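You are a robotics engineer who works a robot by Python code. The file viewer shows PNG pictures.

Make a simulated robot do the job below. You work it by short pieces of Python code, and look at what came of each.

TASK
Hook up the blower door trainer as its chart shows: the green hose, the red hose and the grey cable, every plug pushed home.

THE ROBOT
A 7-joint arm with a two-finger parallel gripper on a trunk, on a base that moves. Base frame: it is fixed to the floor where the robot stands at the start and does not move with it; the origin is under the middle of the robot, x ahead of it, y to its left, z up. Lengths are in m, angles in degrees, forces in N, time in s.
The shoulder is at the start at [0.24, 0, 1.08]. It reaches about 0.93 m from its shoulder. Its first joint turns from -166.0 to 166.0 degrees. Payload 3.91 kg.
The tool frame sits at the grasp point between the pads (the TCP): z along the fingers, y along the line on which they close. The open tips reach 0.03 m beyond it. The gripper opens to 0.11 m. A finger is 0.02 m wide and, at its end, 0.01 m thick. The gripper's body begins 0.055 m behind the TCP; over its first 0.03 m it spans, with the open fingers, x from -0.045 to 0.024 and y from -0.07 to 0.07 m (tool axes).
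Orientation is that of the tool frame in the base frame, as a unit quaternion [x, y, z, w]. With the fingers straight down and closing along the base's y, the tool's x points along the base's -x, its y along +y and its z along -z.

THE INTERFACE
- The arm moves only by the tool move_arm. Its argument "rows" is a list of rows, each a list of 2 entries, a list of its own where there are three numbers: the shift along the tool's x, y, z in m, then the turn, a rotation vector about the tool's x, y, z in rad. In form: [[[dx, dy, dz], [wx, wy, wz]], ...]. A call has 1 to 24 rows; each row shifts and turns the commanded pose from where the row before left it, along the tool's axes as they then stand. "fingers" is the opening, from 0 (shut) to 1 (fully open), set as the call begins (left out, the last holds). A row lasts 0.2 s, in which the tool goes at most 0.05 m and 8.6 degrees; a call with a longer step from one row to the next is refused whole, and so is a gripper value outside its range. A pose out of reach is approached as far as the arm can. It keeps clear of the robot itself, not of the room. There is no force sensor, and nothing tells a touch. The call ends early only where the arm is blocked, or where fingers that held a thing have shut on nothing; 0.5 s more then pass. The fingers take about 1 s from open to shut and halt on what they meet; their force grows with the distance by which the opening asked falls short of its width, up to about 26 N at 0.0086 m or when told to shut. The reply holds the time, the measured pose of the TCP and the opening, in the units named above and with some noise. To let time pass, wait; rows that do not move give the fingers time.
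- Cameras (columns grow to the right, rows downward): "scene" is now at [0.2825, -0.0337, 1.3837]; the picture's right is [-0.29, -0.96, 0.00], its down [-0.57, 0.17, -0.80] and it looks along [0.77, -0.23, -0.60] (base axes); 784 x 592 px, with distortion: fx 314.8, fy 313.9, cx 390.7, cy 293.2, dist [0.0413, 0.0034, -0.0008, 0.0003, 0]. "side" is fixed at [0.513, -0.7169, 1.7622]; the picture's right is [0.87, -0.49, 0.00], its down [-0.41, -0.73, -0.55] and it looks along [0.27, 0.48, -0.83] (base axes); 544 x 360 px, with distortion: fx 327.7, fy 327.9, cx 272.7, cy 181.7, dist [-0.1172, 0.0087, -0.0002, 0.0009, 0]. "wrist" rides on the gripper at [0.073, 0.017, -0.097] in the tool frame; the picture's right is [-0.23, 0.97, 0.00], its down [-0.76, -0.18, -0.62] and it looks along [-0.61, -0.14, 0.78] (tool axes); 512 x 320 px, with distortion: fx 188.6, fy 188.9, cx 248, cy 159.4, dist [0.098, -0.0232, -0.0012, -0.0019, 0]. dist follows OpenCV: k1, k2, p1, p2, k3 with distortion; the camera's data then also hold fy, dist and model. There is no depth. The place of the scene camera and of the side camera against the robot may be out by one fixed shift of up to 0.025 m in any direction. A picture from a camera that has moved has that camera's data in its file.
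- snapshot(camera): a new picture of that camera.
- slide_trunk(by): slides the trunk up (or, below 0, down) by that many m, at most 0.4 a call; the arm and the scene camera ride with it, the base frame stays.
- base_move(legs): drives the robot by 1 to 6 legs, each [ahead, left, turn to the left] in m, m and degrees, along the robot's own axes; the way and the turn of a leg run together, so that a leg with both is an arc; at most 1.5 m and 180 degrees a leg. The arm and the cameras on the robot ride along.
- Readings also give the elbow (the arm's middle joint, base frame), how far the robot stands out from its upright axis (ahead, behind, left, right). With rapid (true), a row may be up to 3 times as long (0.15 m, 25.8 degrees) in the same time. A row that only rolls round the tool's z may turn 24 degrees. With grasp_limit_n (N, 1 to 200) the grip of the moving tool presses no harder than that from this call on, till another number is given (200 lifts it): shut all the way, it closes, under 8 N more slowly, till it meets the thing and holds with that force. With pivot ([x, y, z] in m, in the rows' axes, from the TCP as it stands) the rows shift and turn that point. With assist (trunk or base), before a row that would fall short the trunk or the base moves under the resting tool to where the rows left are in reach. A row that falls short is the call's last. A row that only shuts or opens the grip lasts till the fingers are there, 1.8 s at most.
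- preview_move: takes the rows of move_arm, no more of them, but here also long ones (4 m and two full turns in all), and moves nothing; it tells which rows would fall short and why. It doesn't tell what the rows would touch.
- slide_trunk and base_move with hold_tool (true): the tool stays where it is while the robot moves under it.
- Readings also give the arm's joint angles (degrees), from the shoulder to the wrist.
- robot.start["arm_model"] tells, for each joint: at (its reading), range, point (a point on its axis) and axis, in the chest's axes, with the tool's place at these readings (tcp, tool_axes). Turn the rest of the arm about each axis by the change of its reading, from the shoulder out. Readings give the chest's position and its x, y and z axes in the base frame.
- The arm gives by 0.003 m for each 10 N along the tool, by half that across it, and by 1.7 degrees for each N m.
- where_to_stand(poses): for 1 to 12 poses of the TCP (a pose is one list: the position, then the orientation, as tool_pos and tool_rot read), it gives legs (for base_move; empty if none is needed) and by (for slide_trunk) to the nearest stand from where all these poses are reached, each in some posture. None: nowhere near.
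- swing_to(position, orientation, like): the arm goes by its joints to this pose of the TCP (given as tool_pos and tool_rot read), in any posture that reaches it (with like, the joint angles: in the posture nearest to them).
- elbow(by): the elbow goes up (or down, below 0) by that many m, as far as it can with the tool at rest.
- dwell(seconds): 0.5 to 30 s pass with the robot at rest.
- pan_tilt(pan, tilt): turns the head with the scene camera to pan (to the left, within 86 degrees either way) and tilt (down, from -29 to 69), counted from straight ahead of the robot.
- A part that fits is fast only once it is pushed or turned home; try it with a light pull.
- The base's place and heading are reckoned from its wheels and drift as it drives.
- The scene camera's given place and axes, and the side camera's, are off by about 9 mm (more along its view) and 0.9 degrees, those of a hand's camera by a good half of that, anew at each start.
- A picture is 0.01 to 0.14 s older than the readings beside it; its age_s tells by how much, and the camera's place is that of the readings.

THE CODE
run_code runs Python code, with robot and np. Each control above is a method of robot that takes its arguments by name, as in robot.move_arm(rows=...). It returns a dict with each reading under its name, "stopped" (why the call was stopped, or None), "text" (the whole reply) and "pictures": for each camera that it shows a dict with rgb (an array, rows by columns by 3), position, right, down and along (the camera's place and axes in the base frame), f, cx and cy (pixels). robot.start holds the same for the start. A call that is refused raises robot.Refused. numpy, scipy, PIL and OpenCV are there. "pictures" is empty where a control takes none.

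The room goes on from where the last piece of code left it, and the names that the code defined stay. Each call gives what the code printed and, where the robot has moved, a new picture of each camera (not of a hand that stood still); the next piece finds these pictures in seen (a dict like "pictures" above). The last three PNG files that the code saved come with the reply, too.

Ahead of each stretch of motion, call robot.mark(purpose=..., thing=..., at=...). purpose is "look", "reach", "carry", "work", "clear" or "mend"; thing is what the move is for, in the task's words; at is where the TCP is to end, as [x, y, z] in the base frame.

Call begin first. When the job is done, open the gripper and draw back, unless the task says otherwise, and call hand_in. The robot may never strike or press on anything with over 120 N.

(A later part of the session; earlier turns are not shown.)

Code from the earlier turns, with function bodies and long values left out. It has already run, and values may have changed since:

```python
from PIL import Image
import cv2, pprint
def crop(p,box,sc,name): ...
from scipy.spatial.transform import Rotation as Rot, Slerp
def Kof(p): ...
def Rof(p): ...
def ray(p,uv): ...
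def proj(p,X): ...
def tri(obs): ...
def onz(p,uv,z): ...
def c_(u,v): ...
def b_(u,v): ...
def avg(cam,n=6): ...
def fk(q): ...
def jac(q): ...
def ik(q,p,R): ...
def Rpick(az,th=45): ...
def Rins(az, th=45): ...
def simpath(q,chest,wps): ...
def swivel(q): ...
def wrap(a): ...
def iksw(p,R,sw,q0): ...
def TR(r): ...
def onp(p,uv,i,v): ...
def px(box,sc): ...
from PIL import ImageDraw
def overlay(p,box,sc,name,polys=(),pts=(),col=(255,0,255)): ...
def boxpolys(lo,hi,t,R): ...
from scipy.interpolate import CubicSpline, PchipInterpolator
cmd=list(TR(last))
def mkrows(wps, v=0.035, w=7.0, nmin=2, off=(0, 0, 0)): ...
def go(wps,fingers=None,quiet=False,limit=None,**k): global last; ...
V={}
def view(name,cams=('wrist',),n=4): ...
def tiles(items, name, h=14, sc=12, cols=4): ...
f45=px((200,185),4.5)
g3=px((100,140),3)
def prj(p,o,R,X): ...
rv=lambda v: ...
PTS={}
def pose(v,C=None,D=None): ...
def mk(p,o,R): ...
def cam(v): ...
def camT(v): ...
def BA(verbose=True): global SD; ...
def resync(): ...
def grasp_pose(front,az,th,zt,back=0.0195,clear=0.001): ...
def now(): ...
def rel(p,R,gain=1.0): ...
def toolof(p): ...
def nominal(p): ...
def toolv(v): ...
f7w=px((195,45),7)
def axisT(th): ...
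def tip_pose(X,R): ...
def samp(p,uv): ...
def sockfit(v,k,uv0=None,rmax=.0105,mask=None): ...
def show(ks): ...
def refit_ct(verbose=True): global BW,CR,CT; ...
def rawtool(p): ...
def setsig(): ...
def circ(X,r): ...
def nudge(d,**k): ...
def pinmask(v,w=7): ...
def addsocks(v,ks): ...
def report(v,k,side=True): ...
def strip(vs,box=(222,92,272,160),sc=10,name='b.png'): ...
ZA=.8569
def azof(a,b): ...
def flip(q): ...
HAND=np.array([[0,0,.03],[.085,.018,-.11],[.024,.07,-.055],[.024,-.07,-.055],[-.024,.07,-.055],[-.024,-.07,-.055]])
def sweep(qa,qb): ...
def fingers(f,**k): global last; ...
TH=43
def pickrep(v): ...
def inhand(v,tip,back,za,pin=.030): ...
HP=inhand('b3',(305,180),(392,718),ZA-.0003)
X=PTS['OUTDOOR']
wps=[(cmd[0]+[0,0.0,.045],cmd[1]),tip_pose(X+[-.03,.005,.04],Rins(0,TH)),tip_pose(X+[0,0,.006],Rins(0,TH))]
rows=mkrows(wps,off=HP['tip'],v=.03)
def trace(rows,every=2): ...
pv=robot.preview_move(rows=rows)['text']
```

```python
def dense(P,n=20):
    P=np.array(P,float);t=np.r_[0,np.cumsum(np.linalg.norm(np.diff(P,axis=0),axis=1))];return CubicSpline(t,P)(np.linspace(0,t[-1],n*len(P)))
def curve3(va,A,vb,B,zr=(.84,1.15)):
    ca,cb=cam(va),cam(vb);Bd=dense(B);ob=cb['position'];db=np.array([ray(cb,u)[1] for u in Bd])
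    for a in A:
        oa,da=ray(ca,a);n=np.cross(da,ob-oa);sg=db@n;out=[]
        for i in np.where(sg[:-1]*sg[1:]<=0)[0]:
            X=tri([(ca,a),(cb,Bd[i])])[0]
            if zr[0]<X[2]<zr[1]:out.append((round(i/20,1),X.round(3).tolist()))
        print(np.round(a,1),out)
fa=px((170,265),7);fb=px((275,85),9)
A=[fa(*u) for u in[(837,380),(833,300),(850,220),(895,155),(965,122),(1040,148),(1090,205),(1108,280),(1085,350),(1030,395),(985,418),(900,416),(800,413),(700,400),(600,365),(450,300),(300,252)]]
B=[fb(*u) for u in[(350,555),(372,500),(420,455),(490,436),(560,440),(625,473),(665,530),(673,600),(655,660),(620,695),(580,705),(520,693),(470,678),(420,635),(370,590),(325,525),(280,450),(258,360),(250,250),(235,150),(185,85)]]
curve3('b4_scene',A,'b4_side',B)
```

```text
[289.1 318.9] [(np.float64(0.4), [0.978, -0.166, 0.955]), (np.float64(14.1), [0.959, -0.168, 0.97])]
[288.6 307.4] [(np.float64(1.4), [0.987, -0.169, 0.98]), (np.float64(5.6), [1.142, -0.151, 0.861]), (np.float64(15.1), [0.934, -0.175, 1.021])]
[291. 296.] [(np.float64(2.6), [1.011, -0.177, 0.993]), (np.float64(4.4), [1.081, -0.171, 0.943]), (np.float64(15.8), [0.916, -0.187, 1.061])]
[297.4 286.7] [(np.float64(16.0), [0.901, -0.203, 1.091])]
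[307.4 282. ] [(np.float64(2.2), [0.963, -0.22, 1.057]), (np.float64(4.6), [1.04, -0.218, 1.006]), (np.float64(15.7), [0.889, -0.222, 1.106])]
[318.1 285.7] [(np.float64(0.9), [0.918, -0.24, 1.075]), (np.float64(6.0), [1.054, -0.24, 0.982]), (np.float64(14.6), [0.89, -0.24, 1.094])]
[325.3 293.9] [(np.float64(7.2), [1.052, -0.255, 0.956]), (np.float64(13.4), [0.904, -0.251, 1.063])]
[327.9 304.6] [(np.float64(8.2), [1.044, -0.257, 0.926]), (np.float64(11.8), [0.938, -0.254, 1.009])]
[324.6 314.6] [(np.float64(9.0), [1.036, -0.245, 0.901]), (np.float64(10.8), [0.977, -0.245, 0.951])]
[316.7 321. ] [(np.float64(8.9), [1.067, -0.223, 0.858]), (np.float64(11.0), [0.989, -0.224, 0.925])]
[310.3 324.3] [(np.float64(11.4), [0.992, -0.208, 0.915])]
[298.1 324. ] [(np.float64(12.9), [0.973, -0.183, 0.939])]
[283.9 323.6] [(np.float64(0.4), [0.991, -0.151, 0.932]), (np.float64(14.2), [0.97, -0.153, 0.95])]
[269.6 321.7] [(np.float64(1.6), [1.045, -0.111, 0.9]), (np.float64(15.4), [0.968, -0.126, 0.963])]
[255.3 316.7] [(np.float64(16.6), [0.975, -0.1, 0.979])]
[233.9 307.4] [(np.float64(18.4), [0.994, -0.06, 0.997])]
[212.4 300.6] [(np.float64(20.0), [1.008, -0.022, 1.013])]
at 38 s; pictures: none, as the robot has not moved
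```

```python
import os,time
print(os.cpu_count())
from scipy.linalg import solveh_banded
def posepath(start,wps,off,ds=.004):
    Rs=[start[1]]+[x[1] for x in wps];Ps=[start[0]]+[np.array(x[0],float) for x in wps];Qs=[p+R@off for p,R in zip(Ps,Rs)]
    c=[max(np.linalg.norm(Ps[i+1]-Ps[i])/.035,np.degrees(Rot.from_matrix(Rs[i].T@Rs[i+1]).magnitude())/7,1e-3) for i in range(len(wps))]
    T=np.r_[0,np.cumsum(c)];u=np.linspace(0,T[-1],max(3,int(T[-1]*.035/ds)));u[-1]=T[-1]
    RR=Slerp(T,Rot.from_matrix(Rs))(u).as_matrix();PP=PchipInterpolator(T,np.array(Qs))(u)-RR@off
    return list(zip(PP,RR))
Rz=rv([0,0,np.radians(-2.8)])
STAT=[(np.array([.943,-.235,.75]),Rz,np.array([.6,.9,.1])),(np.array([.997,-.237,.877]),Rz,np.array([.056,.105,.0285])),(np.array([1.014,.052,.877]),Rz,np.array([.056,.063,.0285])),(np.array([.982,-.528,.877]),Rz,np.array([.056,.063,.0285])),
      (np.array([1.135,-.243,1.028]),Rz@rv([0,np.radians(20.5),0]),np.array([.005,.211,.13]))]
HB=[([0,0,-.0125],[.01,.019,.0425]),([0,0,-.075],[.024,.068,.022]),([-.034,0,-.072],[.011,.016,.017]),([0,0,-.16],[.035,.035,.07]),([.078,.018,-.105],[.015,.015,.015]),([.05,.012,-.12],[.03,.005,.008])]
def sdbox(x,c,R,h):
    q=(x-c)@R;d=np.abs(q)-h;dp=np.maximum(d,0);o=np.linalg.norm(dp,axis=1);m=d.max(1)
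    n=np.where((o>0)[:,None],dp/(o[:,None]+1e-12),(d==m[:,None])*1.)*np.sign(q)
    return o+np.minimum(m,0),n@R.T
def cr(a,b):return np.stack([a[:,1]*b[:,2]-a[:,2]*b[:,1],a[:,2]*b[:,0]-a[:,0]*b[:,2],a[:,0]*b[:,1]-a[:,1]*b[:,0]],1)
class Rod:
    # nodes run from boot to boot; each end is free (plug on the table) or held by a frame
    def __init__(s,P,Lg=.075,gj=0.,N=48,mu=.5,roll=9e9):
        D=dense(P,30);a=np.r_[0,np.cumsum(np.linalg.norm(np.diff(D,axis=0),axis=1))];s.L=a[-1];s.l=s.L/N;s.N=N
        s.x=np.stack([np.interp(np.linspace(0,s.L,N+1),a,D[:,i]) for i in range(3)],1);s.EI=Lg**3;s.gj=gj;s.mu=mu;s.roll=roll
        D2=np.diff(np.eye(N+1),2,axis=0);s.B=D2.T@D2*s.EI/s.l**3;s.end=[None,None];s.tw=0.;s.posts=[];s.v=np.zeros_like(s.x)
        s.m=[np.array([0,0,1.]),np.array([0,0,1.])];s.h=s.hol();s.w=np.full(N+1,s.l);s.w[[0,1,-2,-1]]+=.15
    def hol(s):
        e=np.diff(s.x,axis=0);t=(e/np.linalg.norm(e,axis=1)[:,None]);u=s.m[0]-t[0]*(s.m[0]@t[0])
        c=(t[:-1]+t[1:])/(1+(t[:-1]*t[1:]).sum(1))[:,None];ux,uy,uz=u.tolist()
        for (a,b,d),(p,q,r) in zip(t[1:].tolist(),c.tolist()):
            k=ux*a+uy*b+uz*d;ux-=k*p;uy-=k*q;uz-=k*r
        u=np.array([ux,uy,uz]);return np.arctan2(np.cross(u,s.m[1])@t[-1],u@s.m[1])
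    def grab(s,i,t,R,back,ax):
        s.end[i]=(back,ax,R.T@s.m[i]);s.held=i
    def sethand(s,t,R):
        i=s.held;b,a,m=s.end[i];j=[0,1] if i==0 else [-1,-2];s.x[j[0]]=t+R@b;s.x[j[1]]=t+R@(b-a*s.l);s.m[i]=R@m
        s.hand=[(t+R@c,R,np.array(h)) for c,h in HB];A=R@a;y=R[:,1];s.plug=(t+R@(b+a*.028),np.stack([np.cross(y,A),y,A],1),np.array([.005,.005,.028]));s.hand.append(s.plug)
    def release(s):s.posts.append(s.plug);s.hand=[]
    def step(s):
        x=s.x;n=s.N+1;g=s.B@x;g[:,2]+=s.w;Hd=np.zeros((n,3,3));I=np.eye(3)
        e=np.diff(x,axis=0);ln=np.linalg.norm(e,axis=1);t=e/ln[:,None];ks=2e4;T=ks*(ln-s.l);f=T[:,None]*t;g[:-1]-=f;g[1:]+=f
        tt=t[:,:,None]*t[:,None,:];K=ks*tt+(np.maximum(T,0)/ln)[:,None,None]*(I-tt);Hd[:-1]+=K;Hd[1:]+=K
        if s.gj:
            for i in(0,1):
                if s.end[i] is None:s.m[i]=s.m[i]-t[-i]*(s.m[i]@t[-i]);s.m[i]/=np.linalg.norm(s.m[i])
            h=s.hol();s.tw+=(h-s.h+np.pi)%(2*np.pi)-np.pi;s.h=h
            if s.end[0] is None or s.end[1] is None:s.tw=np.clip(s.tw,-s.roll,s.roll)
            M=s.gj*s.EI*s.tw/s.L;kb=2*cr(t[:-1],t[1:])/(1+(t[:-1]*t[1:]).sum(1))[:,None]*M/(2*s.l);g[:-2]-=kb;g[2:]+=kb
        kc=300.;sp=np.linalg.norm(s.v,axis=1)+2e-6
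        for c,R,h in STAT+s.posts+s.hand:
            if (np.abs((x-c)@R)-h).max(1).min()>.003:continue
            d,nn=sdbox(x,c,R,h);pen=np.maximum(.0028-d,0);act=pen>0;g-=kc*pen[:,None]*nn;N2=nn[:,:,None]*nn[:,None,:]
            Hd+=kc*act[:,None,None]*N2
            if h[1]>.06 and h[0]>.05:Hd+=(s.mu*kc*pen/sp)[:,None,None]*(I-N2)
        dd=x[:,None]-x[None];D=np.sqrt((dd*dd).sum(2));ii,jj=np.where(np.triu(D<.011,3))
        for i,j in zip(ii,jj):
            nn=dd[i,j]/D[i,j];f=kc*(.011-D[i,j])*nn;g[i]-=f;g[j]+=f;Hd[i]+=2*kc*np.outer(nn,nn);Hd[j]+=2*kc*np.outer(nn,nn)
        Hd+=.6*I
        for i,j in((0,[0,1]),(1,[-1,-2])):
            if s.end[i] is not None:Hd[j]+=1e10*I;g[j]=0
        H=np.kron(s.B,I).reshape(n,3,n,3);k=np.arange(n);H[k,:,k,:]+=Hd;H[k[:-1],:,k[1:],:]-=K;H[k[1:],:,k[:-1],:]-=K;H=H.reshape(3*n,3*n)
        ab=np.zeros((7,3*n))
        for d in range(7):ab[d,:3*n-d]=np.diagonal(H,-d)
        dx=-solveh_banded(ab,g.ravel(),lower=True,check_finite=False).reshape(n,3);m=np.abs(dx).max()
        if m>.003:dx*=.003/m
        s.x=x+dx;s.v=dx
    def run(s,path,k=4,settle=40):
        for t,R in path:
            s.sethand(t,R)
            for _ in range(k):s.step()
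        for _ in range(settle):s.step()
import copy
cs=cam('s3');ca=cam('a1_scene')
GP=[[.8784,-.5646,.853],[.878,-.55,.853]]+[onz(ca,f45(*u),.853) for u in[(1100,745),(1000,783),(930,797),(780,803),(700,825),(610,875)]]+[onz(cs,g3(*u),.853) for u in[(600,744),(480,755),(380,785),(320,802)]]+[[.859,.034,.853]]
HP1={'tip':np.array([.0341,0,.0543]),'b':np.array([-.0105,0,.0209]),'f':np.array([.0114,0,.0368])};HP2=dict(HP)
def replay(Lg,gj,roll=9e9,mu=.5):
    r=Rod(GP,Lg,gj,roll=roll,mu=mu);out={}
    a4=V['a4']['cmd'];r.grab(0,*a4,HP1['b'],axisT(37))
    r.run(posepath(a4,[(a4[0]+[-.01,.01,.05],a4[1]),V['a5']['cmd']],HP1['f']));out['a5']=r.x.copy()
    R5=Rins(5,37);r.run(posepath(V['a5']['cmd'],[(PTS['A_REF']+[-.012,-.02,.04]-R5@HP1['tip'],R5),V['a6']['cmd']],HP1['tip']));out['a6']=r.x.copy()
    r.run(posepath(V['a6']['cmd'],[V['a13']['cmd']],HP1['tip']));r.release()
    for _ in range(30):r.step()
    out['a15']=r.x.copy();tw=r.tw
    b3=V['b3']['cmd'];r.grab(1,*b3,HP2['b'],axisT(43));st=(r.x[-1]-b3[1]@HP2['b'],b3[1]);R0_=Rins(0,43)
    r.run(posepath(st,[(b3[0]+[0,0,.045],b3[1]),(PTS['OUTDOOR']+[-.03,.005,.04]-R0_@HP2['tip'],R0_),V['b4']['cmd']],HP2['tip']));out['b4']=r.x.copy()
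    print('L %.3f'%r.L,'twist',np.degrees([tw,r.tw]).round(0));return r,out
COL=[(255,0,255),(0,200,255),(255,128,0),(0,0,0)]
def simpic(outs,keys,name,views=None):
    o=Image.new('RGB',(480*len(keys),900))
    for j,k in enumerate(keys):
        for i,(c,box,sc) in enumerate([('scene',(160,230,400,430),2),('side',(245,70,385,215),480/140)]):
            p=cam((views or keys)[j]+'_'+c);im=overlay(p,box,sc,None);d=ImageDraw.Draw(im)
            for out,col in zip(outs,COL):d.line([tuple(u) for u in (proj(p,out[k])-box[:2]+.5)*sc],fill=col,width=2)
            o.paste(im,(480*j,400*i))
    o.save(name)
t=time.time();res=[replay(.075,0),replay(.075,.7)];print(time.time()-t)
simpic([o for r,o in res],['a5','a6','a15','b4'],'a.png')
```

```text
2
L 0.609 twist [0. 0.]
L 0.609 twist [-342. -358.]
2.8625223636627197
at 38 s; pictures: a.png
```

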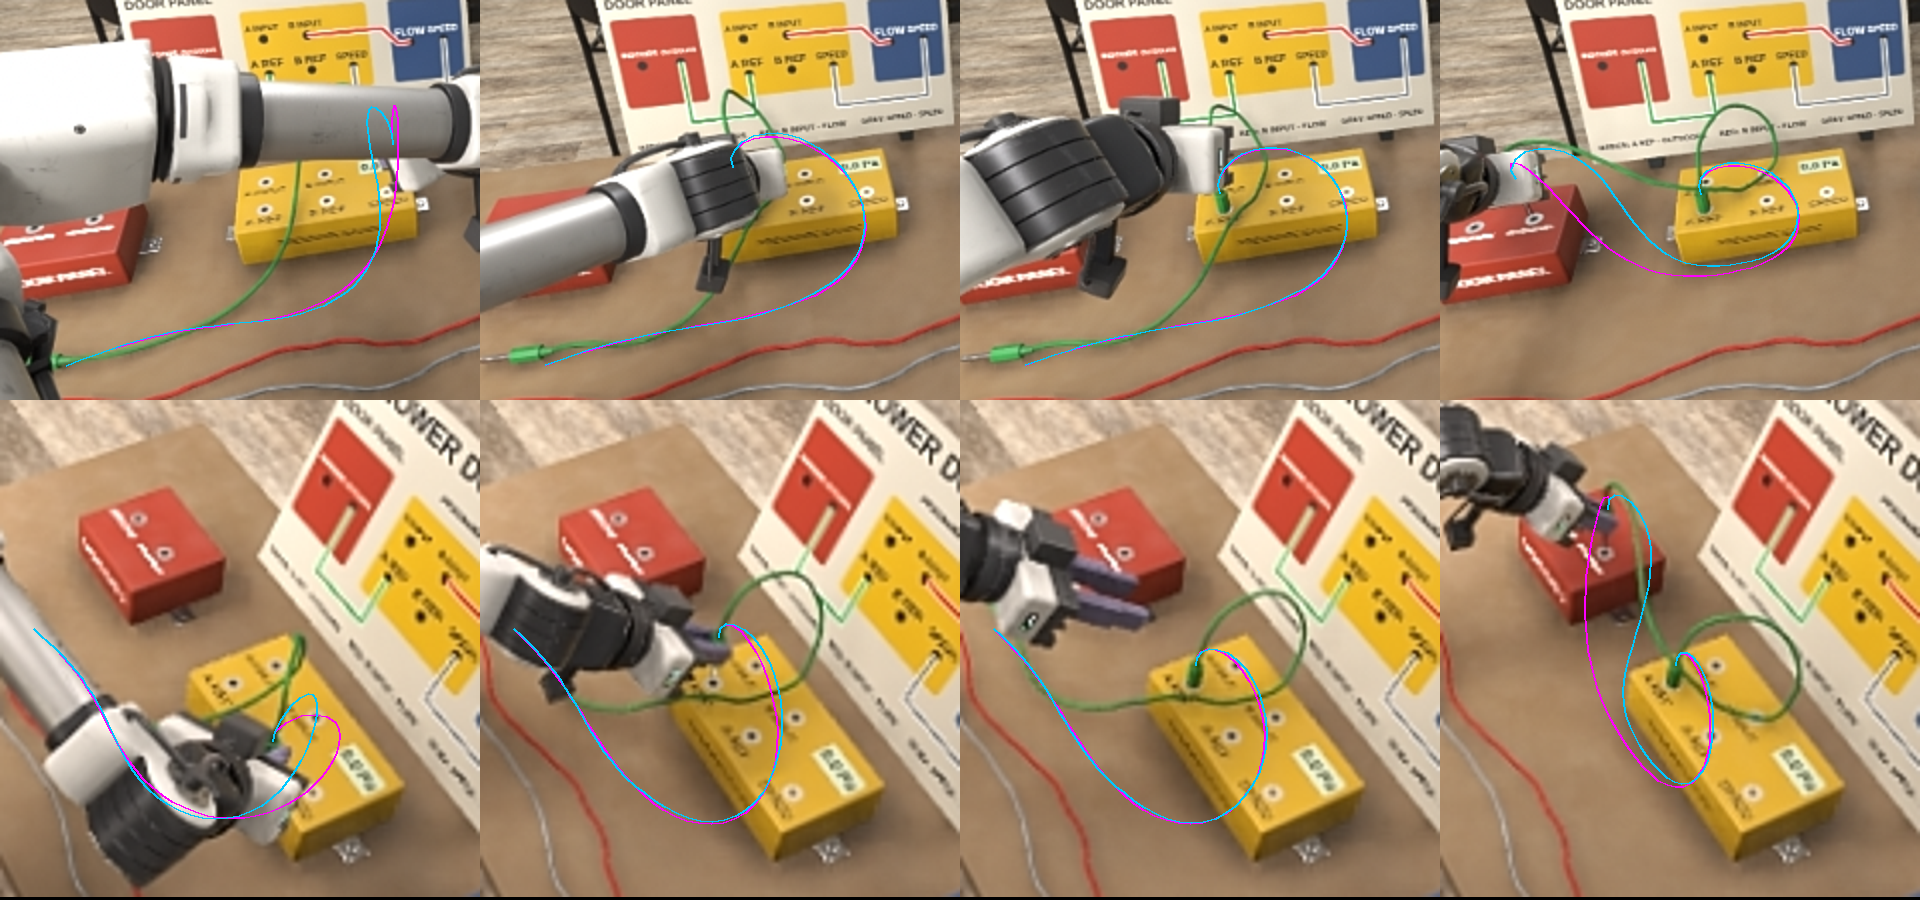

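```python
r=copy.deepcopy(res[1][0]);h0=r.hol();i=20;num=[]
e=np.diff(r.x,axis=0);t=e/np.linalg.norm(e,axis=1)[:,None];kb=2*cr(t[:-1],t[1:])/(1+(t[:-1]*t[1:]).sum(1))[:,None]/(2*r.l);g=np.zeros_like(r.x);g[:-2]-=kb;g[2:]+=kb
for k in range(3):
    r.x[i,k]+=1e-6;num.append((r.hol()-h0)/1e-6);r.x[i,k]-=1e-6
print(num,g[i])
Rod.run.__defaults__=(8,120)
t=time.time();res=[replay(.11,0),replay(.11,.8),replay(.15,.8),replay(.11,2)];print(time.time()-t)
simpic([o for r,o in res],['a5','a6','a15','b4'],'a.png')
```

```text
[np.float64(2.5574877458231504), np.float64(-0.14728178634321187), np.float64(-0.4284010872157573)] [ 2.5549 -0.1472 -0.4278]
L 0.609 twist [0. 0.]
L 0.609 twist [-291. -397.]
L 0.609 twist [-76. -19.]
L 0.609 twist [-46.  54.]
9.564913272857666
at 38 s; pictures: a.png
```

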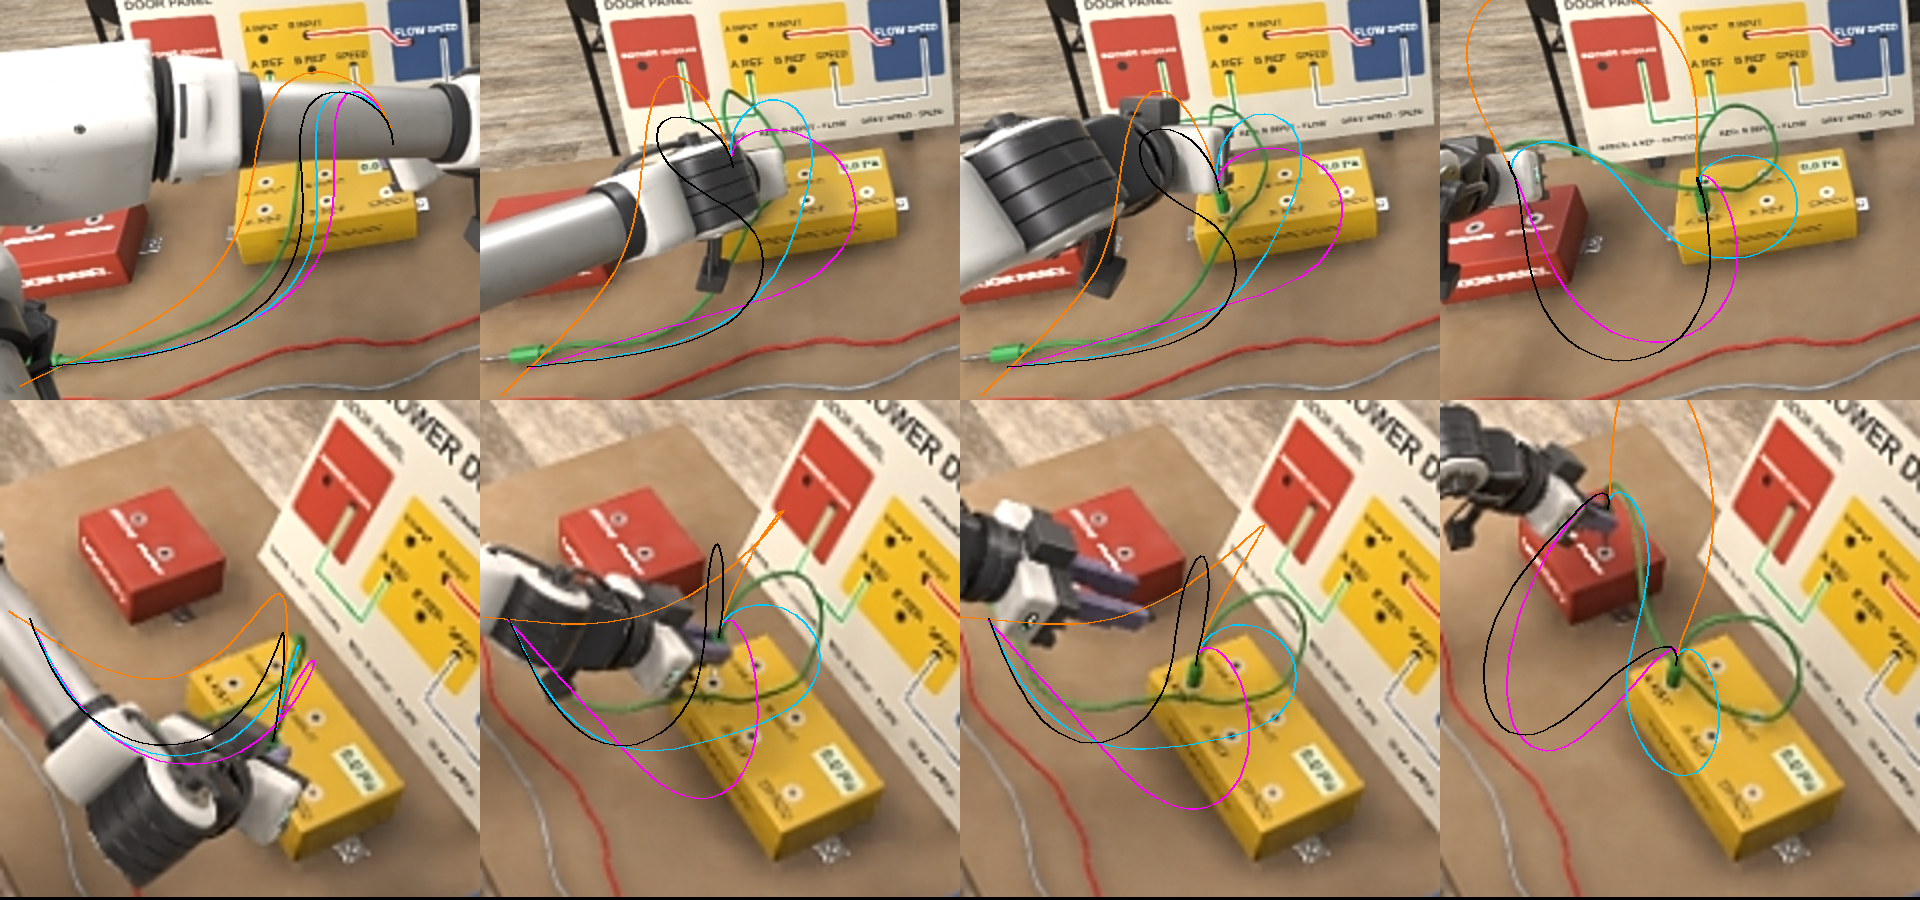

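```python
def expm3(w):return Rot.from_rotvec(w).as_matrix()
def logm3(R):
    v=np.stack([R[...,2,1]-R[...,1,2],R[...,0,2]-R[...,2,0],R[...,1,0]-R[...,0,1]],-1)/2;sn=np.linalg.norm(v,axis=-1);c=(np.trace(R,axis1=-2,axis2=-1)-1)/2
    return v*(np.arctan2(sn,c)/(sn+1e-12))[...,None]
class Chain:
    # links 0 and -1 are the plugs (body and boot); each link's z axis runs along the lead
    PL=.038
    def __init__(s,P,Lg=.1,gj=.8,kf=8.,mu=.5,N=30,roll=2e-3,k2=12.,rest=0.):
        D=dense(P,30);a=np.r_[0,np.cumsum(np.linalg.norm(np.diff(D,axis=0),axis=1))];s.L=a[-1];s.l=(s.L-2*s.PL)/N
        s.len=np.r_[s.PL,[s.l]*N,s.PL];u=np.r_[0,np.cumsum(s.len)];x=np.stack([np.interp(u,a,D[:,i]) for i in range(3)],1)
        t=np.diff(x,axis=0);t/=np.linalg.norm(t,axis=1)[:,None];y=np.cross(t,[0,0,1.]);y/=np.linalg.norm(y,axis=1)[:,None]
        s.R=np.stack([np.cross(y,t),y,t],2);s.x0=x[0];s.n=N+2;EI=Lg**3;s.k=EI/s.l*np.array([1,1,gj]);s.Mf=EI*kf;s.k2=k2*EI/s.l;s.mu=mu;s.roll=roll
        s.th=logm3(s.R[:-1].transpose(0,2,1)@s.R[1:]);s.tp=s.th.copy();s.th0=s.th*rest;s.w=np.full(s.n+1,s.l);s.w[[0,1,-2,-1]]+=.15
        s.rad=np.full(s.n+1,.0028);s.rad[[0,1,-2,-1]]=.0068
        s.end=[None,None];s.posts=[];s.hand=[];s.fk();s.anch=s.x.copy();s.mask=np.tril(np.ones((s.n+1,s.n)),-1);s.Ra=s.R[[0,-1]].copy();s.held=None
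    def fk(s):s.x=s.x0+np.vstack([np.zeros(3),np.cumsum(s.R[:,:,2]*s.len[:,None],0)])
    def grab(s,i,t,R,front,ax):
        z=-ax if i==0 else ax;xx=R.T@s.R[-i][:,0];xx-=z*(xx@z);xx/=np.linalg.norm(xx);s.g=(front,ax,np.stack([xx,np.cross(z,xx),z],1));s.held=i
    def sethand(s,t,R):
        s.hand=[(t+R@c,R,np.array(h)) for c,h in HB]
        if s.held is not None:
            f,a,Q=s.g;s.end[s.held]=(t+R@f,R@Q);A=R@a;y=R[:,1];s.plug=(t+R@f,np.stack([np.cross(y,A),y,A],1),np.array([.005,.005,.03]));s.hand.append(s.plug)
    def release(s):s.posts.append(s.plug);s.hand=[];s.held=None
    def step(s):
        x=s.x;n=s.n;I=np.eye(3);R=s.R
        r=(x[:,None]-x[None,:-1])*s.mask[:,:,None];J=np.zeros((n+1,3,n+1,3));J[:,:,n,:]=I
        J[:,0,:n,1]=r[...,2];J[:,0,:n,2]=-r[...,1];J[:,1,:n,0]=-r[...,2];J[:,1,:n,2]=r[...,0];J[:,2,:n,0]=r[...,1];J[:,2,:n,1]=-r[...,0]
        g=np.zeros((n+1,3));g[:,2]=s.w;Hd=np.zeros((n+1,3,3))+.3*I;kc=200.;touch=np.zeros(n+1,bool)
        for q,(c,Rb,h) in enumerate(STAT+s.posts+s.hand):
            if (np.abs((x-c)@Rb)-h).max(1).min()>.009:continue
            d,nn=sdbox(x,c,Rb,h);pen=np.maximum(s.rad+(.004 if q>=len(STAT) else 0)-d,0)
            if q>=len(STAT):pen[[0,1,2,-3,-2,-1]]=0
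            for i in(0,1):
                if s.end[i] is not None:pen[-i]=0
            act=pen>0;g-=kc*pen[:,None]*nn;N2=nn[:,:,None]*nn[:,None,:];Hd+=kc*act[:,None,None]*N2
            if q<len(STAT):
                u=x-s.anch;u-=nn*(u*nn).sum(1)[:,None];m=np.linalg.norm(u,axis=1)+1e-9;u*=np.minimum(1,.0006/m)[:,None];kt=s.mu*kc*pen/.0006
                g+=kt[:,None]*u;Hd+=kt[:,None,None]*(I-N2)*.6;s.anch[act]=(x-u)[act];touch|=act
        s.anch[~touch]=x[~touch]
        dd=x[:,None]-x[None];D=np.sqrt((dd*dd).sum(2));ii,jj=np.where(np.triu(D<.0145,3))
        for i,j in zip(ii,jj):
            nn=dd[i,j]/D[i,j];f=kc*(.0145-D[i,j])*nn;g[i]-=f;g[j]+=f;Hd[i]+=2*kc*np.outer(nn,nn);Hd[j]+=2*kc*np.outer(nn,nn)
        for i in(0,1):
            if s.end[i] is not None:g[-i]+=3e3*(x[-i]-s.end[i][0]);Hd[-i]+=3e3*I
        J=J.reshape(n+1,3,-1);Jf=J.reshape(3*n+3,-1);H=(Jf.T@(Hd@J).reshape(3*n+3,-1)).reshape(n+1,3,n+1,3);G=(Jf.T@g.ravel()).reshape(n+1,3)
        s.th=logm3(R[:-1].transpose(0,2,1)@R[1:]);e=s.th-s.tp;lim=s.Mf/s.k2;sl=np.abs(e)>lim;e=np.clip(e,-lim,lim);s.tp=s.th-e
        Rm=(R[:-1]+R[1:])/2;G[1:n]+=(Rm@(s.k*(s.th-s.th0)+s.k2*e)[:,:,None])[:,:,0];k=np.arange(1,n)
        H[k,:,k,:]+=(Rm*(s.k+s.k2*np.where(sl,.25,1))[:,None,:])@Rm.transpose(0,2,1);H[0,:,0,:]+=1e-3*I
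        for i in(0,1):
            m=1 if i==0 else n
            if s.end[i] is not None:Kr=20*I;tq=20*logm3(R[-i]@s.end[i][1].T)
            else:
                z=R[-i][:,2];a=np.clip(logm3(R[-i]@s.Ra[i].T)@z,-.05,.05);s.Ra[i]=rv(-a*z)@R[-i];Kr=s.roll/.05*np.outer(z,z);tq=s.roll/.05*a*z
            G[:m]+=tq;H[:m,:,:m,:]+=Kr[None,:,None,:]
        dq=-np.linalg.solve(H.reshape(3*n+3,-1),G.ravel());m=np.abs(Jf@dq).max()
        if m>.004:dq*=.004/m
        dq=dq.reshape(n+1,3);s.R=expm3(np.cumsum(dq[:n],0))@R;s.x0=s.x0+dq[n];s.fk()
    def run(s,path,k=4,settle=30):
        for t,R in path:
            s.sethand(t,R)
            for _ in range(k):s.step()
        for _ in range(settle):s.step()
GP2=[[.8787,-.5905,.8568],[.8784,-.5646,.8568],[.878,-.55,.856]]+GP[2:-1]+[[.859,.034,.8568],[.8605,.06,.8568]]
F1=HP1['tip']-.03*axisT(37)
def replay2(**k):
    r=Chain(GP2,**k);out={}
    a4=V['a4']['cmd'];r.grab(0,*a4,F1,axisT(37))
    r.run(posepath(a4,[(a4[0]+[-.01,.01,.05],a4[1]),V['a5']['cmd']],HP1['f']));out['a5']=r.x.copy()
    R5=Rins(5,37);r.run(posepath(V['a5']['cmd'],[(PTS['A_REF']+[-.012,-.02,.04]-R5@HP1['tip'],R5),V['a6']['cmd']],HP1['tip']));out['a6']=r.x.copy()
    r.run(posepath(V['a6']['cmd'],[V['a13']['cmd']],HP1['tip']));r.release();out['a15']=r.x.copy()
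    b3=V['b3']['cmd'];r.grab(1,*b3,HP2['f'],axisT(43));st=(r.x[-1]-b3[1]@HP2['f'],b3[1]);R0_=Rins(0,43)
    r.run(posepath(st,[(b3[0]+[0,0,.045],b3[1]),(PTS['OUTDOOR']+[-.03,.005,.04]-R0_@HP2['tip'],R0_),V['b4']['cmd']],HP2['tip']));out['b4']=r.x.copy()
    return r,out
t=time.time();res=[replay2(Lg=.11,kf=5),replay2(Lg=.1,kf=10),replay2(Lg=.08,kf=25,k2=25),replay2(Lg=.13,kf=8)];print(time.time()-t)
simpic([o for r,o in res],['a5','a6','a15','b4'],'a.png')
```

```text
5.17159628868103
at 38 s; pictures: a.png
```

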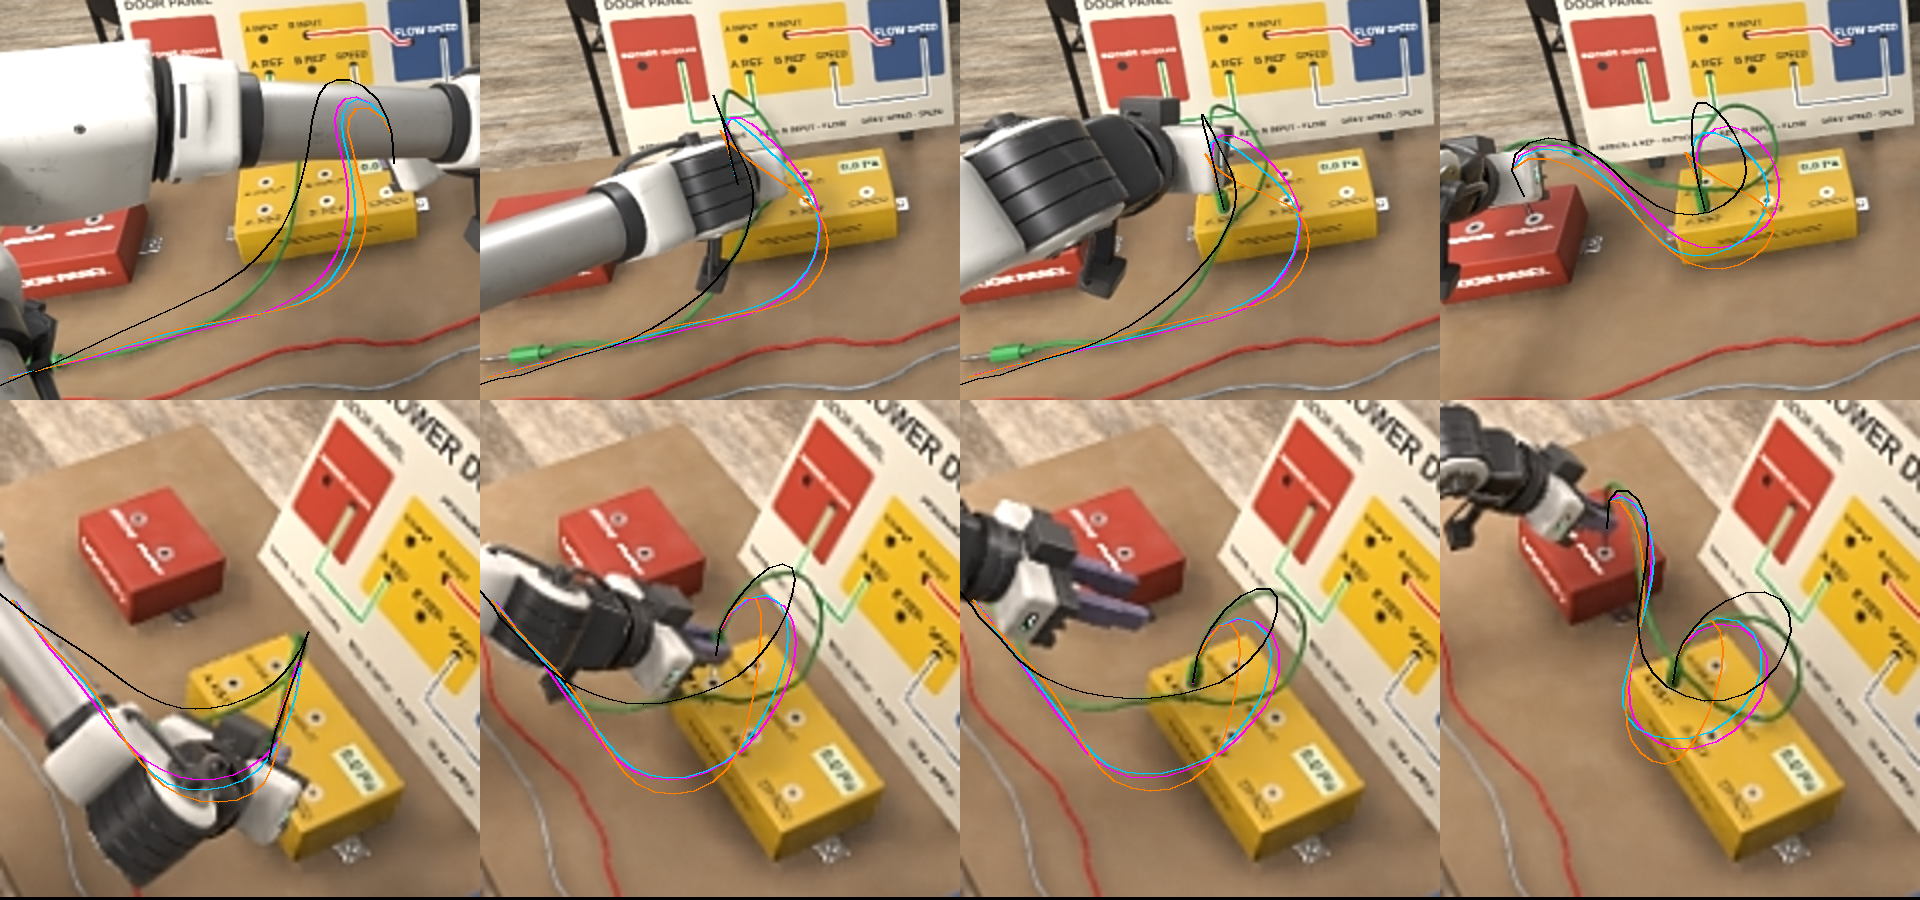

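```python
def gmask(p):
    a=p['rgb'].astype(int);return (a[...,1]>a[...,0]+18)&(a[...,1]>a[...,2]+15)
st_s=gmask(V['s3']);st_s[300:]=0;st_s=cv2.dilate(st_s.astype(np.uint8),np.ones((5,5)))>0
st_d=gmask(V['d']);st_d[:,:330]=0;st_d[145:]=0;st_d=cv2.dilate(st_d.astype(np.uint8),np.ones((5,5)))>0
GM={}
for k in['a5','a6','a15','b4']:
    for c,box,stt in[('scene',(165,240,335,420),st_s),('side',(245,80,362,172),st_d)]:
        m=gmask(V[k+'_'+c])&~stt;y,x=np.where(m);ok=(x>box[0])&(x<box[2])&(y>box[1])&(y<box[3]);GM[k,c]=np.c_[x,y][ok]
print({k:len(v) for k,v in GM.items()})
def score(out):
    e=[]
    for (k,c),P in GM.items():
        uv=proj(cam(k+'_'+c),dense(out[k],6));d=np.sqrt(((P[:,None]-uv[None])**2).sum(2)).min(1);e.append(d.mean()*(2.2 if c=='scene' else 3.2))
    return np.mean(e)
rng=np.random.default_rng(0);FIT=[];t=time.time()
while time.time()-t<50:
    k=dict(Lg=rng.uniform(.09,.16),kf=np.exp(rng.uniform(np.log(2),np.log(20))),gj=np.exp(rng.uniform(np.log(.3),np.log(2))),mu=rng.uniform(.4,1.2),roll=np.exp(rng.uniform(np.log(2e-3),np.log(3e-2))))
    r,o=replay2(**k);FIT.append((score(o),k,r,o))
FIT.sort(key=lambda a:a[0])
for f in FIT[:10]:print(round(f[0],1),{a:round(float(b),4) for a,b in f[1].items()})
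simpic([f[3] for f in FIT[:4]],['a5','a6','a15','b4'],'a.png')
```

```text
{('a5', 'scene'): 400, ('a5', 'side'): 38, ('a6', 'scene'): 484, ('a6', 'side'): 11, ('a15', 'scene'): 563, ('a15', 'side'): 18, ('b4', 'scene'): 505, ('b4', 'side'): 62}
6.6 {'Lg': 0.1502, 'kf': 3.5333, 'gj': 0.3922, 'mu': 0.936, 'roll': 0.0139}
6.7 {'Lg': 0.1382, 'kf': 4.8972, 'gj': 0.3876, 'mu': 0.9772, 'roll': 0.0083}
7.5 {'Lg': 0.13, 'kf': 4.1966, 'gj': 0.9263, 'mu': 0.6703, 'roll': 0.0058}
8.4 {'Lg': 0.131, 'kf': 7.1634, 'gj': 1.394, 'mu': 0.8484, 'roll': 0.0044}
8.4 {'Lg': 0.143, 'kf': 6.2871, 'gj': 0.8189, 'mu': 1.0286, 'roll': 0.0061}
8.5 {'Lg': 0.1167, 'kf': 5.3803, 'gj': 0.7584, 'mu': 1.1812, 'roll': 0.0163}
9.0 {'Lg': 0.13, 'kf': 2.0297, 'gj': 1.2993, 'mu': 1.1826, 'roll': 0.0099}
9.8 {'Lg': 0.1036, 'kf': 6.7151, 'gj': 0.8098, 'mu': 0.4711, 'roll': 0.0286}
10.0 {'Lg': 0.1183, 'kf': 3.159, 'gj': 0.3564, 'mu': 0.8643, 'roll': 0.0045}
10.1 {'Lg': 0.1189, 'kf': 13.1568, 'gj': 0.9847, 'mu': 1.1673, 'roll': 0.0054}
at 38 s; pictures: a.png
```

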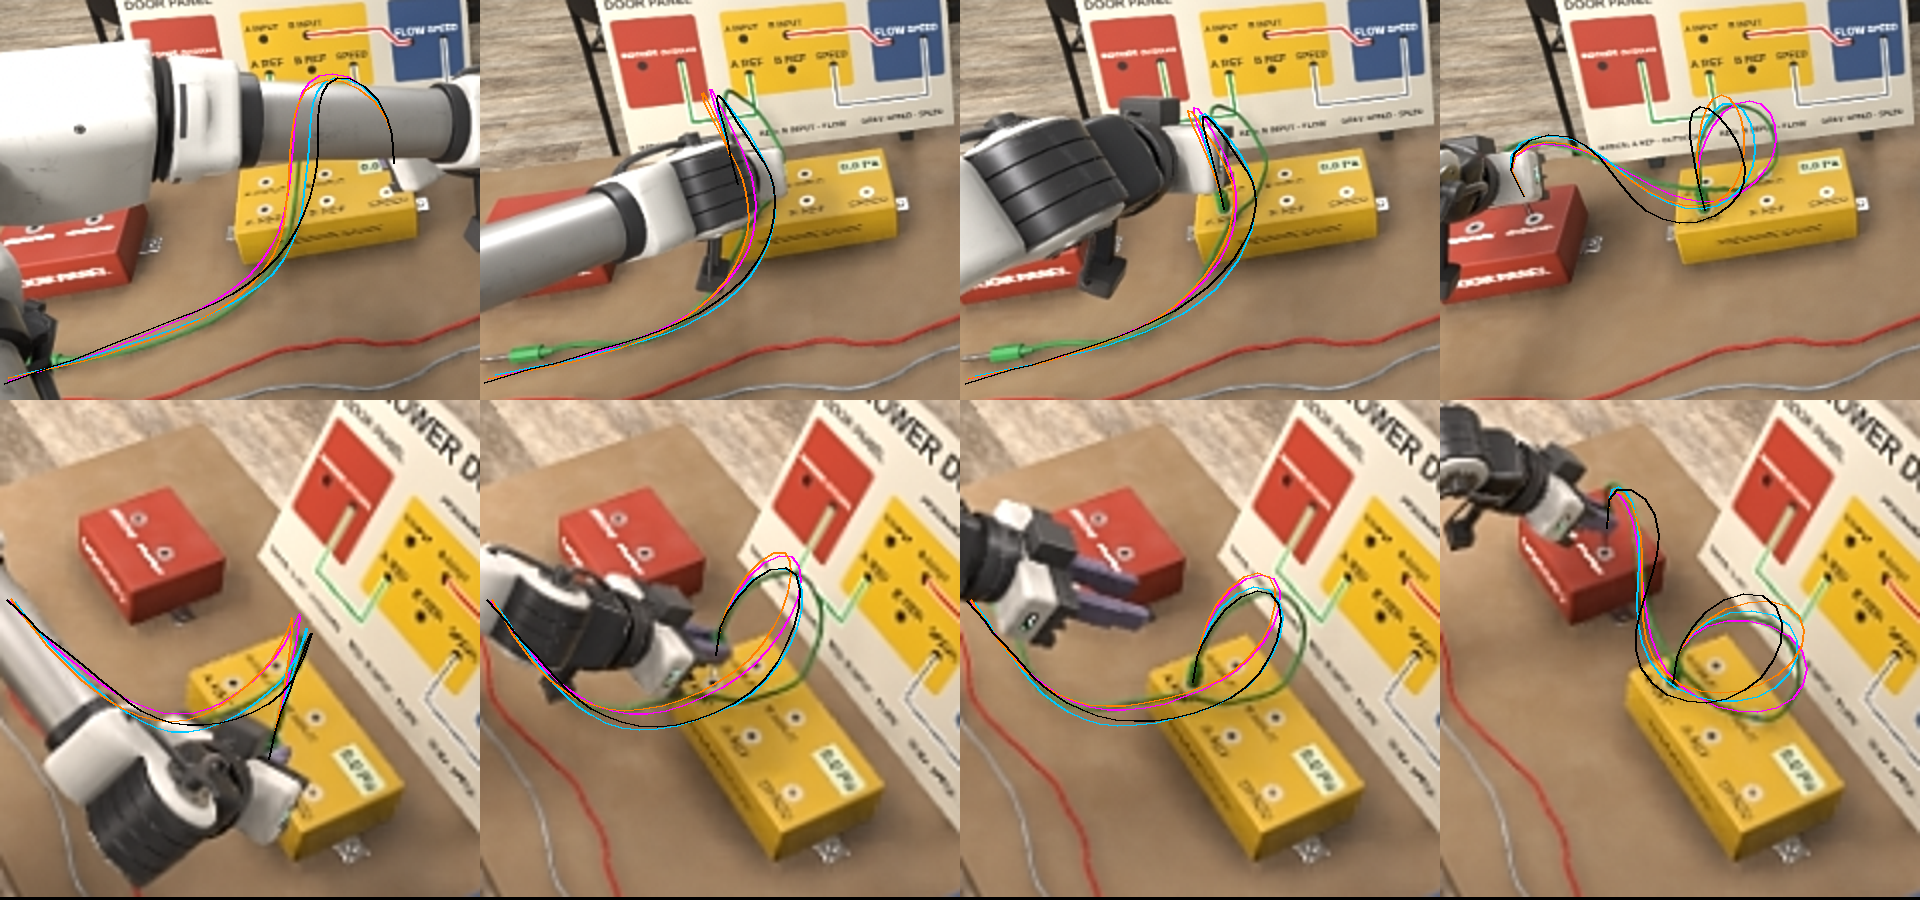

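```python
def gmask2(p):
    a=p['rgb'].astype(int);return (a[...,1]>a[...,0]-8)&(a[...,1]>a[...,2]+22)
for k in['a5','a6','a15','b4']:
    m=gmask2(V[k+'_side']);stt=gmask2(V['d']);stt[:,:330]=0;m&=~(cv2.dilate(stt.astype(np.uint8),np.ones((4,4)))>0);y,x=np.where(m);ok=(x>245)&(x<362)&(y>80)&(y<172);GM[k,'side']=np.c_[x,y][ok]
print({k:len(v) for k,v in GM.items()})
FIT=[(score(f[3]),)+f[1:] for f in FIT];t=time.time()
while time.time()-t<100:
    FIT.sort(key=lambda a:a[0]);b=FIT[rng.integers(4)][1]
    k={a:b[a]*np.exp(rng.normal()*sg) for a,sg in dict(Lg=.07,kf=.4,gj=.3,mu=.2,roll=.4).items()};k['rest']=float(rng.integers(2))
    r,o=replay2(**k);FIT.append((score(o),k,r,o))
FIT.sort(key=lambda a:a[0])
for f in FIT[:12]:print(round(f[0],1),{a:round(float(b),4) for a,b in f[1].items()})
simpic([f[3] for f in FIT[:4]],['a5','a6','a15','b4'],'a.png')
```

```text
{('a5', 'scene'): 400, ('a5', 'side'): 159, ('a6', 'scene'): 484, ('a6', 'side'): 259, ('a15', 'scene'): 563, ('a15', 'side'): 375, ('b4', 'scene'): 505, ('b4', 'side'): 391}
10.6 {'Lg': 0.1437, 'kf': 4.5106, 'gj': 0.1723, 'mu': 1.0111, 'roll': 0.0097, 'rest': 0.0}
10.7 {'Lg': 0.1457, 'kf': 2.0245, 'gj': 0.3553, 'mu': 0.8724, 'roll': 0.0061, 'rest': 0.0}
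10.8 {'Lg': 0.142, 'kf': 1.4396, 'gj': 0.3172, 'mu': 0.8969, 'roll': 0.0112, 'rest': 0.0}
11.2 {'Lg': 0.1402, 'kf': 4.188, 'gj': 0.3669, 'mu': 0.951, 'roll': 0.0184, 'rest': 0.0}
11.3 {'Lg': 0.1539, 'kf': 1.1831, 'gj': 0.3122, 'mu': 0.9192, 'roll': 0.0061, 'rest': 0.0}
11.4 {'Lg': 0.1404, 'kf': 3.712, 'gj': 0.3229, 'mu': 0.8033, 'roll': 0.0192, 'rest': 0.0}
11.5 {'Lg': 0.1402, 'kf': 3.0527, 'gj': 0.3829, 'mu': 0.9933, 'roll': 0.014, 'rest': 0.0}
11.6 {'Lg': 0.1484, 'kf': 2.758, 'gj': 0.2401, 'mu': 0.8228, 'roll': 0.0091, 'rest': 0.0}
11.7 {'Lg': 0.14, 'kf': 2.7671, 'gj': 0.2326, 'mu': 0.6954, 'roll': 0.0188, 'rest': 0.0}
11.8 {'Lg': 0.1502, 'kf': 3.5333, 'gj': 0.3922, 'mu': 0.936, 'roll': 0.0139}
11.9 {'Lg': 0.1493, 'kf': 5.2184, 'gj': 0.1729, 'mu': 0.8847, 'roll': 0.0108, 'rest': 0.0}
12.0 {'Lg': 0.1487, 'kf': 2.9251, 'gj': 0.2901, 'mu': 0.8138, 'roll': 0.0077, 'rest': 0.0}
at 38 s; pictures: a.png
```

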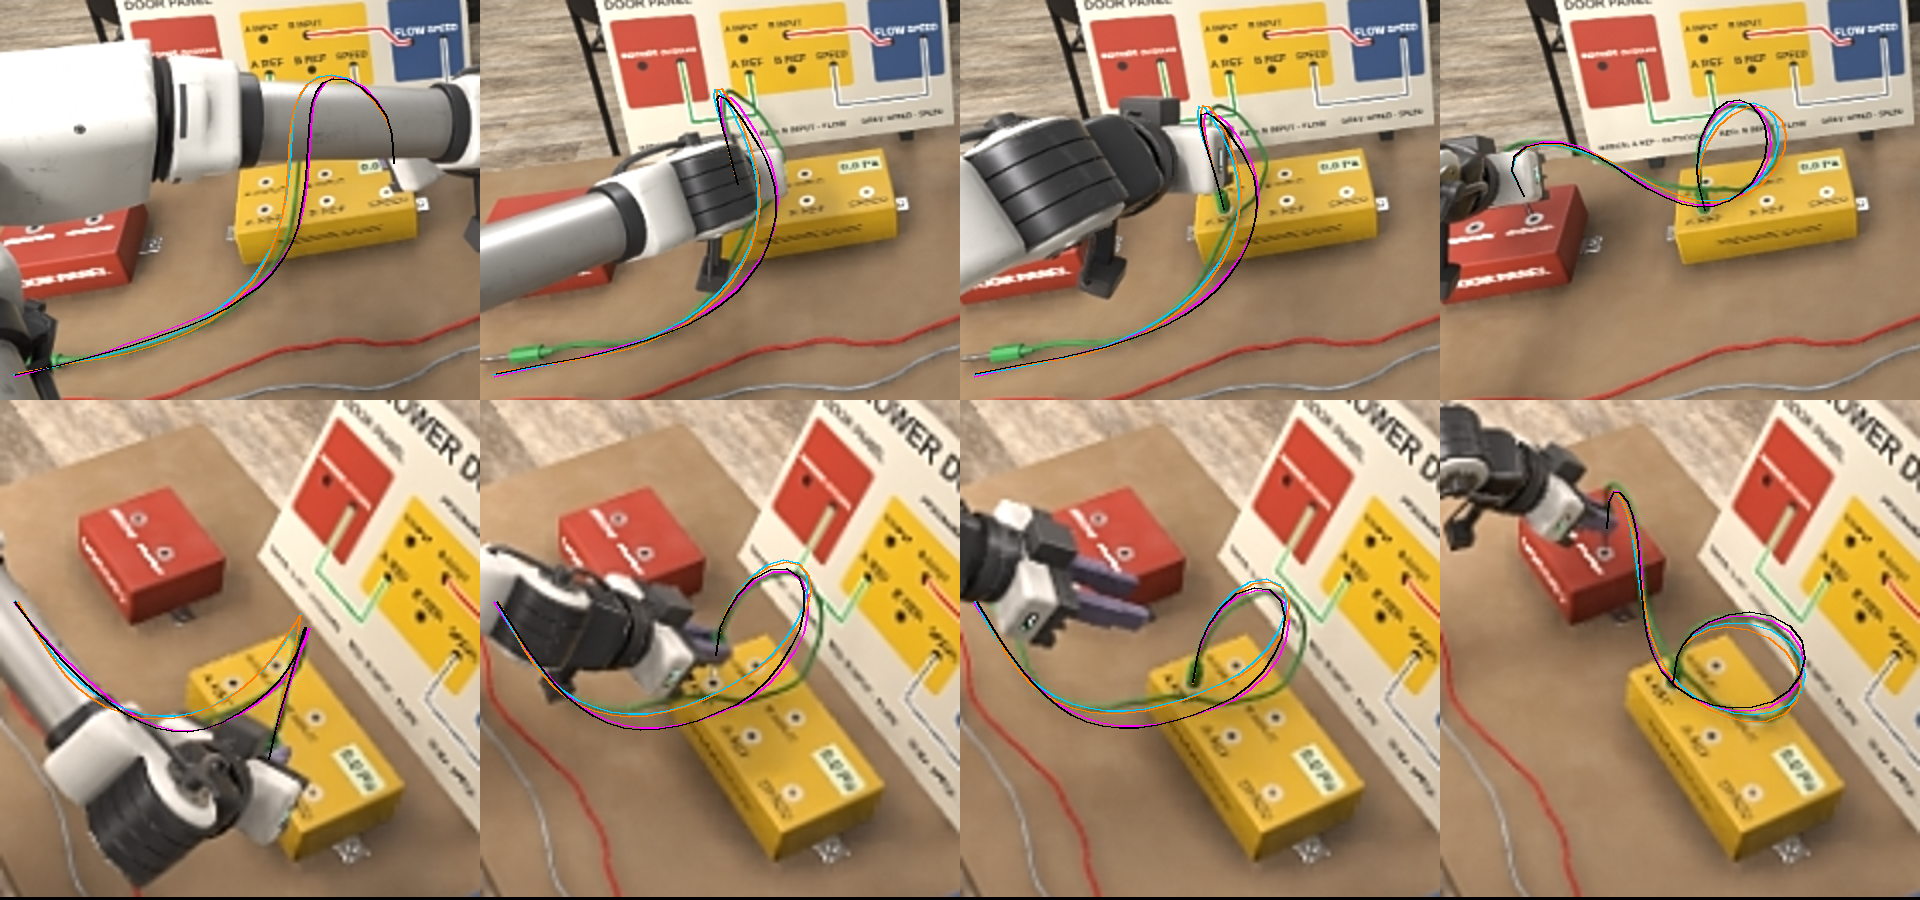

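```python
ENS=[FIT[i] for i in(0,1,3,4)]
X=PTS['OUTDOOR'];st=(cmd[0].copy(),cmd[1].copy())
def tp(d,az=0,th=TH):return tip_pose(X+np.array(d),Rins(az,th))
def fin(az=0):return [tp([0,0,.006],az),tp([0,0,-.03],az)]
STR={'direct':fin(),
'yaw-70':fin(-70),'yaw+60':fin(60),
'left12':[tp([0,.12,.02])]+fin(),
'left20':[tp([-.02,.20,.03])]+fin(),
'up25':[tp([0,-.02,.25])]+fin(),
'upback':[tp([-.02,-.12,.27]),tp([.06,-.05,.25])]+fin(),
'front':[tp([-.2,0,.05])]+fin(),
'orbit':[tp([-.10,-.17,.13]),tp([-.04,-.29,.18]),tp([.06,-.2,.2]),tp([.04,-.05,.12])]+fin(),
}
def clear(x,k='B_IN'):
    D=dense(x,4);return np.hypot(*(D-PTS[k])[:,:2].T).min()
def trial(STR,ENS=ENS,name='a.png'):
    outs=[{} for _ in ENS];fins={}
    for n,w in STR.items():
        cl=[];fins[n]=[]
        for f,o in zip(ENS,outs):
            r=copy.deepcopy(f[2]);r.run(posepath(st,w,HP['tip']));o[n]=r.x.copy();cl.append(clear(r.x));fins[n].append(r)
        print(n,np.round(cl,3))
    plan(outs,list(STR),name);return fins
def plan(outs,keys,name,cols=5):
    W,H=380,420;im=Image.new('RGB',(W*min(cols,len(keys)),H*((len(keys)+cols-1)//cols)),'white');d=ImageDraw.Draw(im)
    for j,k in enumerate(keys):
        ox,oy=W*(j%cols),H*(j//cols);sc=400
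        top=lambda P:[(ox+(.2-p[1])*sc,oy+(1.17-p[0])*sc+10) for p in P];fr=lambda P:[(ox+(.2-p[1])*sc,oy+410-(p[2]-.85)*sc) for p in P]
        for c,R,h in STAT[1:4]:
            for P in boxpolys(-h,h,c,R):d.line(top(P),fill=(150,150,150));d.line(fr(P),fill=(150,150,150))
        d.line(top([[.725,.2,0],[.675,-.72,0]]),fill=(150,100,50))
        for q in('A_REF','B_IN','SPEED','OUTDOOR','FLOW','FSPEED'):
            u,v=top([PTS[q]])[0];d.ellipse([u-3,v-3,u+3,v+3],fill=(255,0,0))
        for o,col in zip(outs,COL):d.line(top(o[k]),fill=col);d.line(fr(o[k]),fill=col)
        d.text((ox+5,oy+2),k,fill=(0,0,0));d.rectangle([ox,oy,ox+W,oy+H],outline=(0,0,0))
    im.save(name)
fins=trial(STR)
o=Image.new('RGB',(1400,700));o.paste(overlay(V['b4_scene'],(275,308,310,343),20,None),(0,0));o.paste(overlay(V['b4_side'],(298,132,333,167),20,None),(700,0));o.save('b.png')
```

```text
direct [0.004 0.008 0.002 0.01 ]
yaw-70 [0.001 0.004 0.007 0.008]
yaw+60 [0.015 0.004 0.009 0.045]
left12 [0.058 0.022 0.043 0.026]
left20 [0.054 0.048 0.059 0.058]
up25 [0.013 0.049 0.02  0.043]
upback [0.01  0.008 0.01  0.058]
front [0.002 0.017 0.02  0.007]
orbit [0.084 0.087 0.087 0.087]
at 38 s; pictures: a.png, b.png
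```

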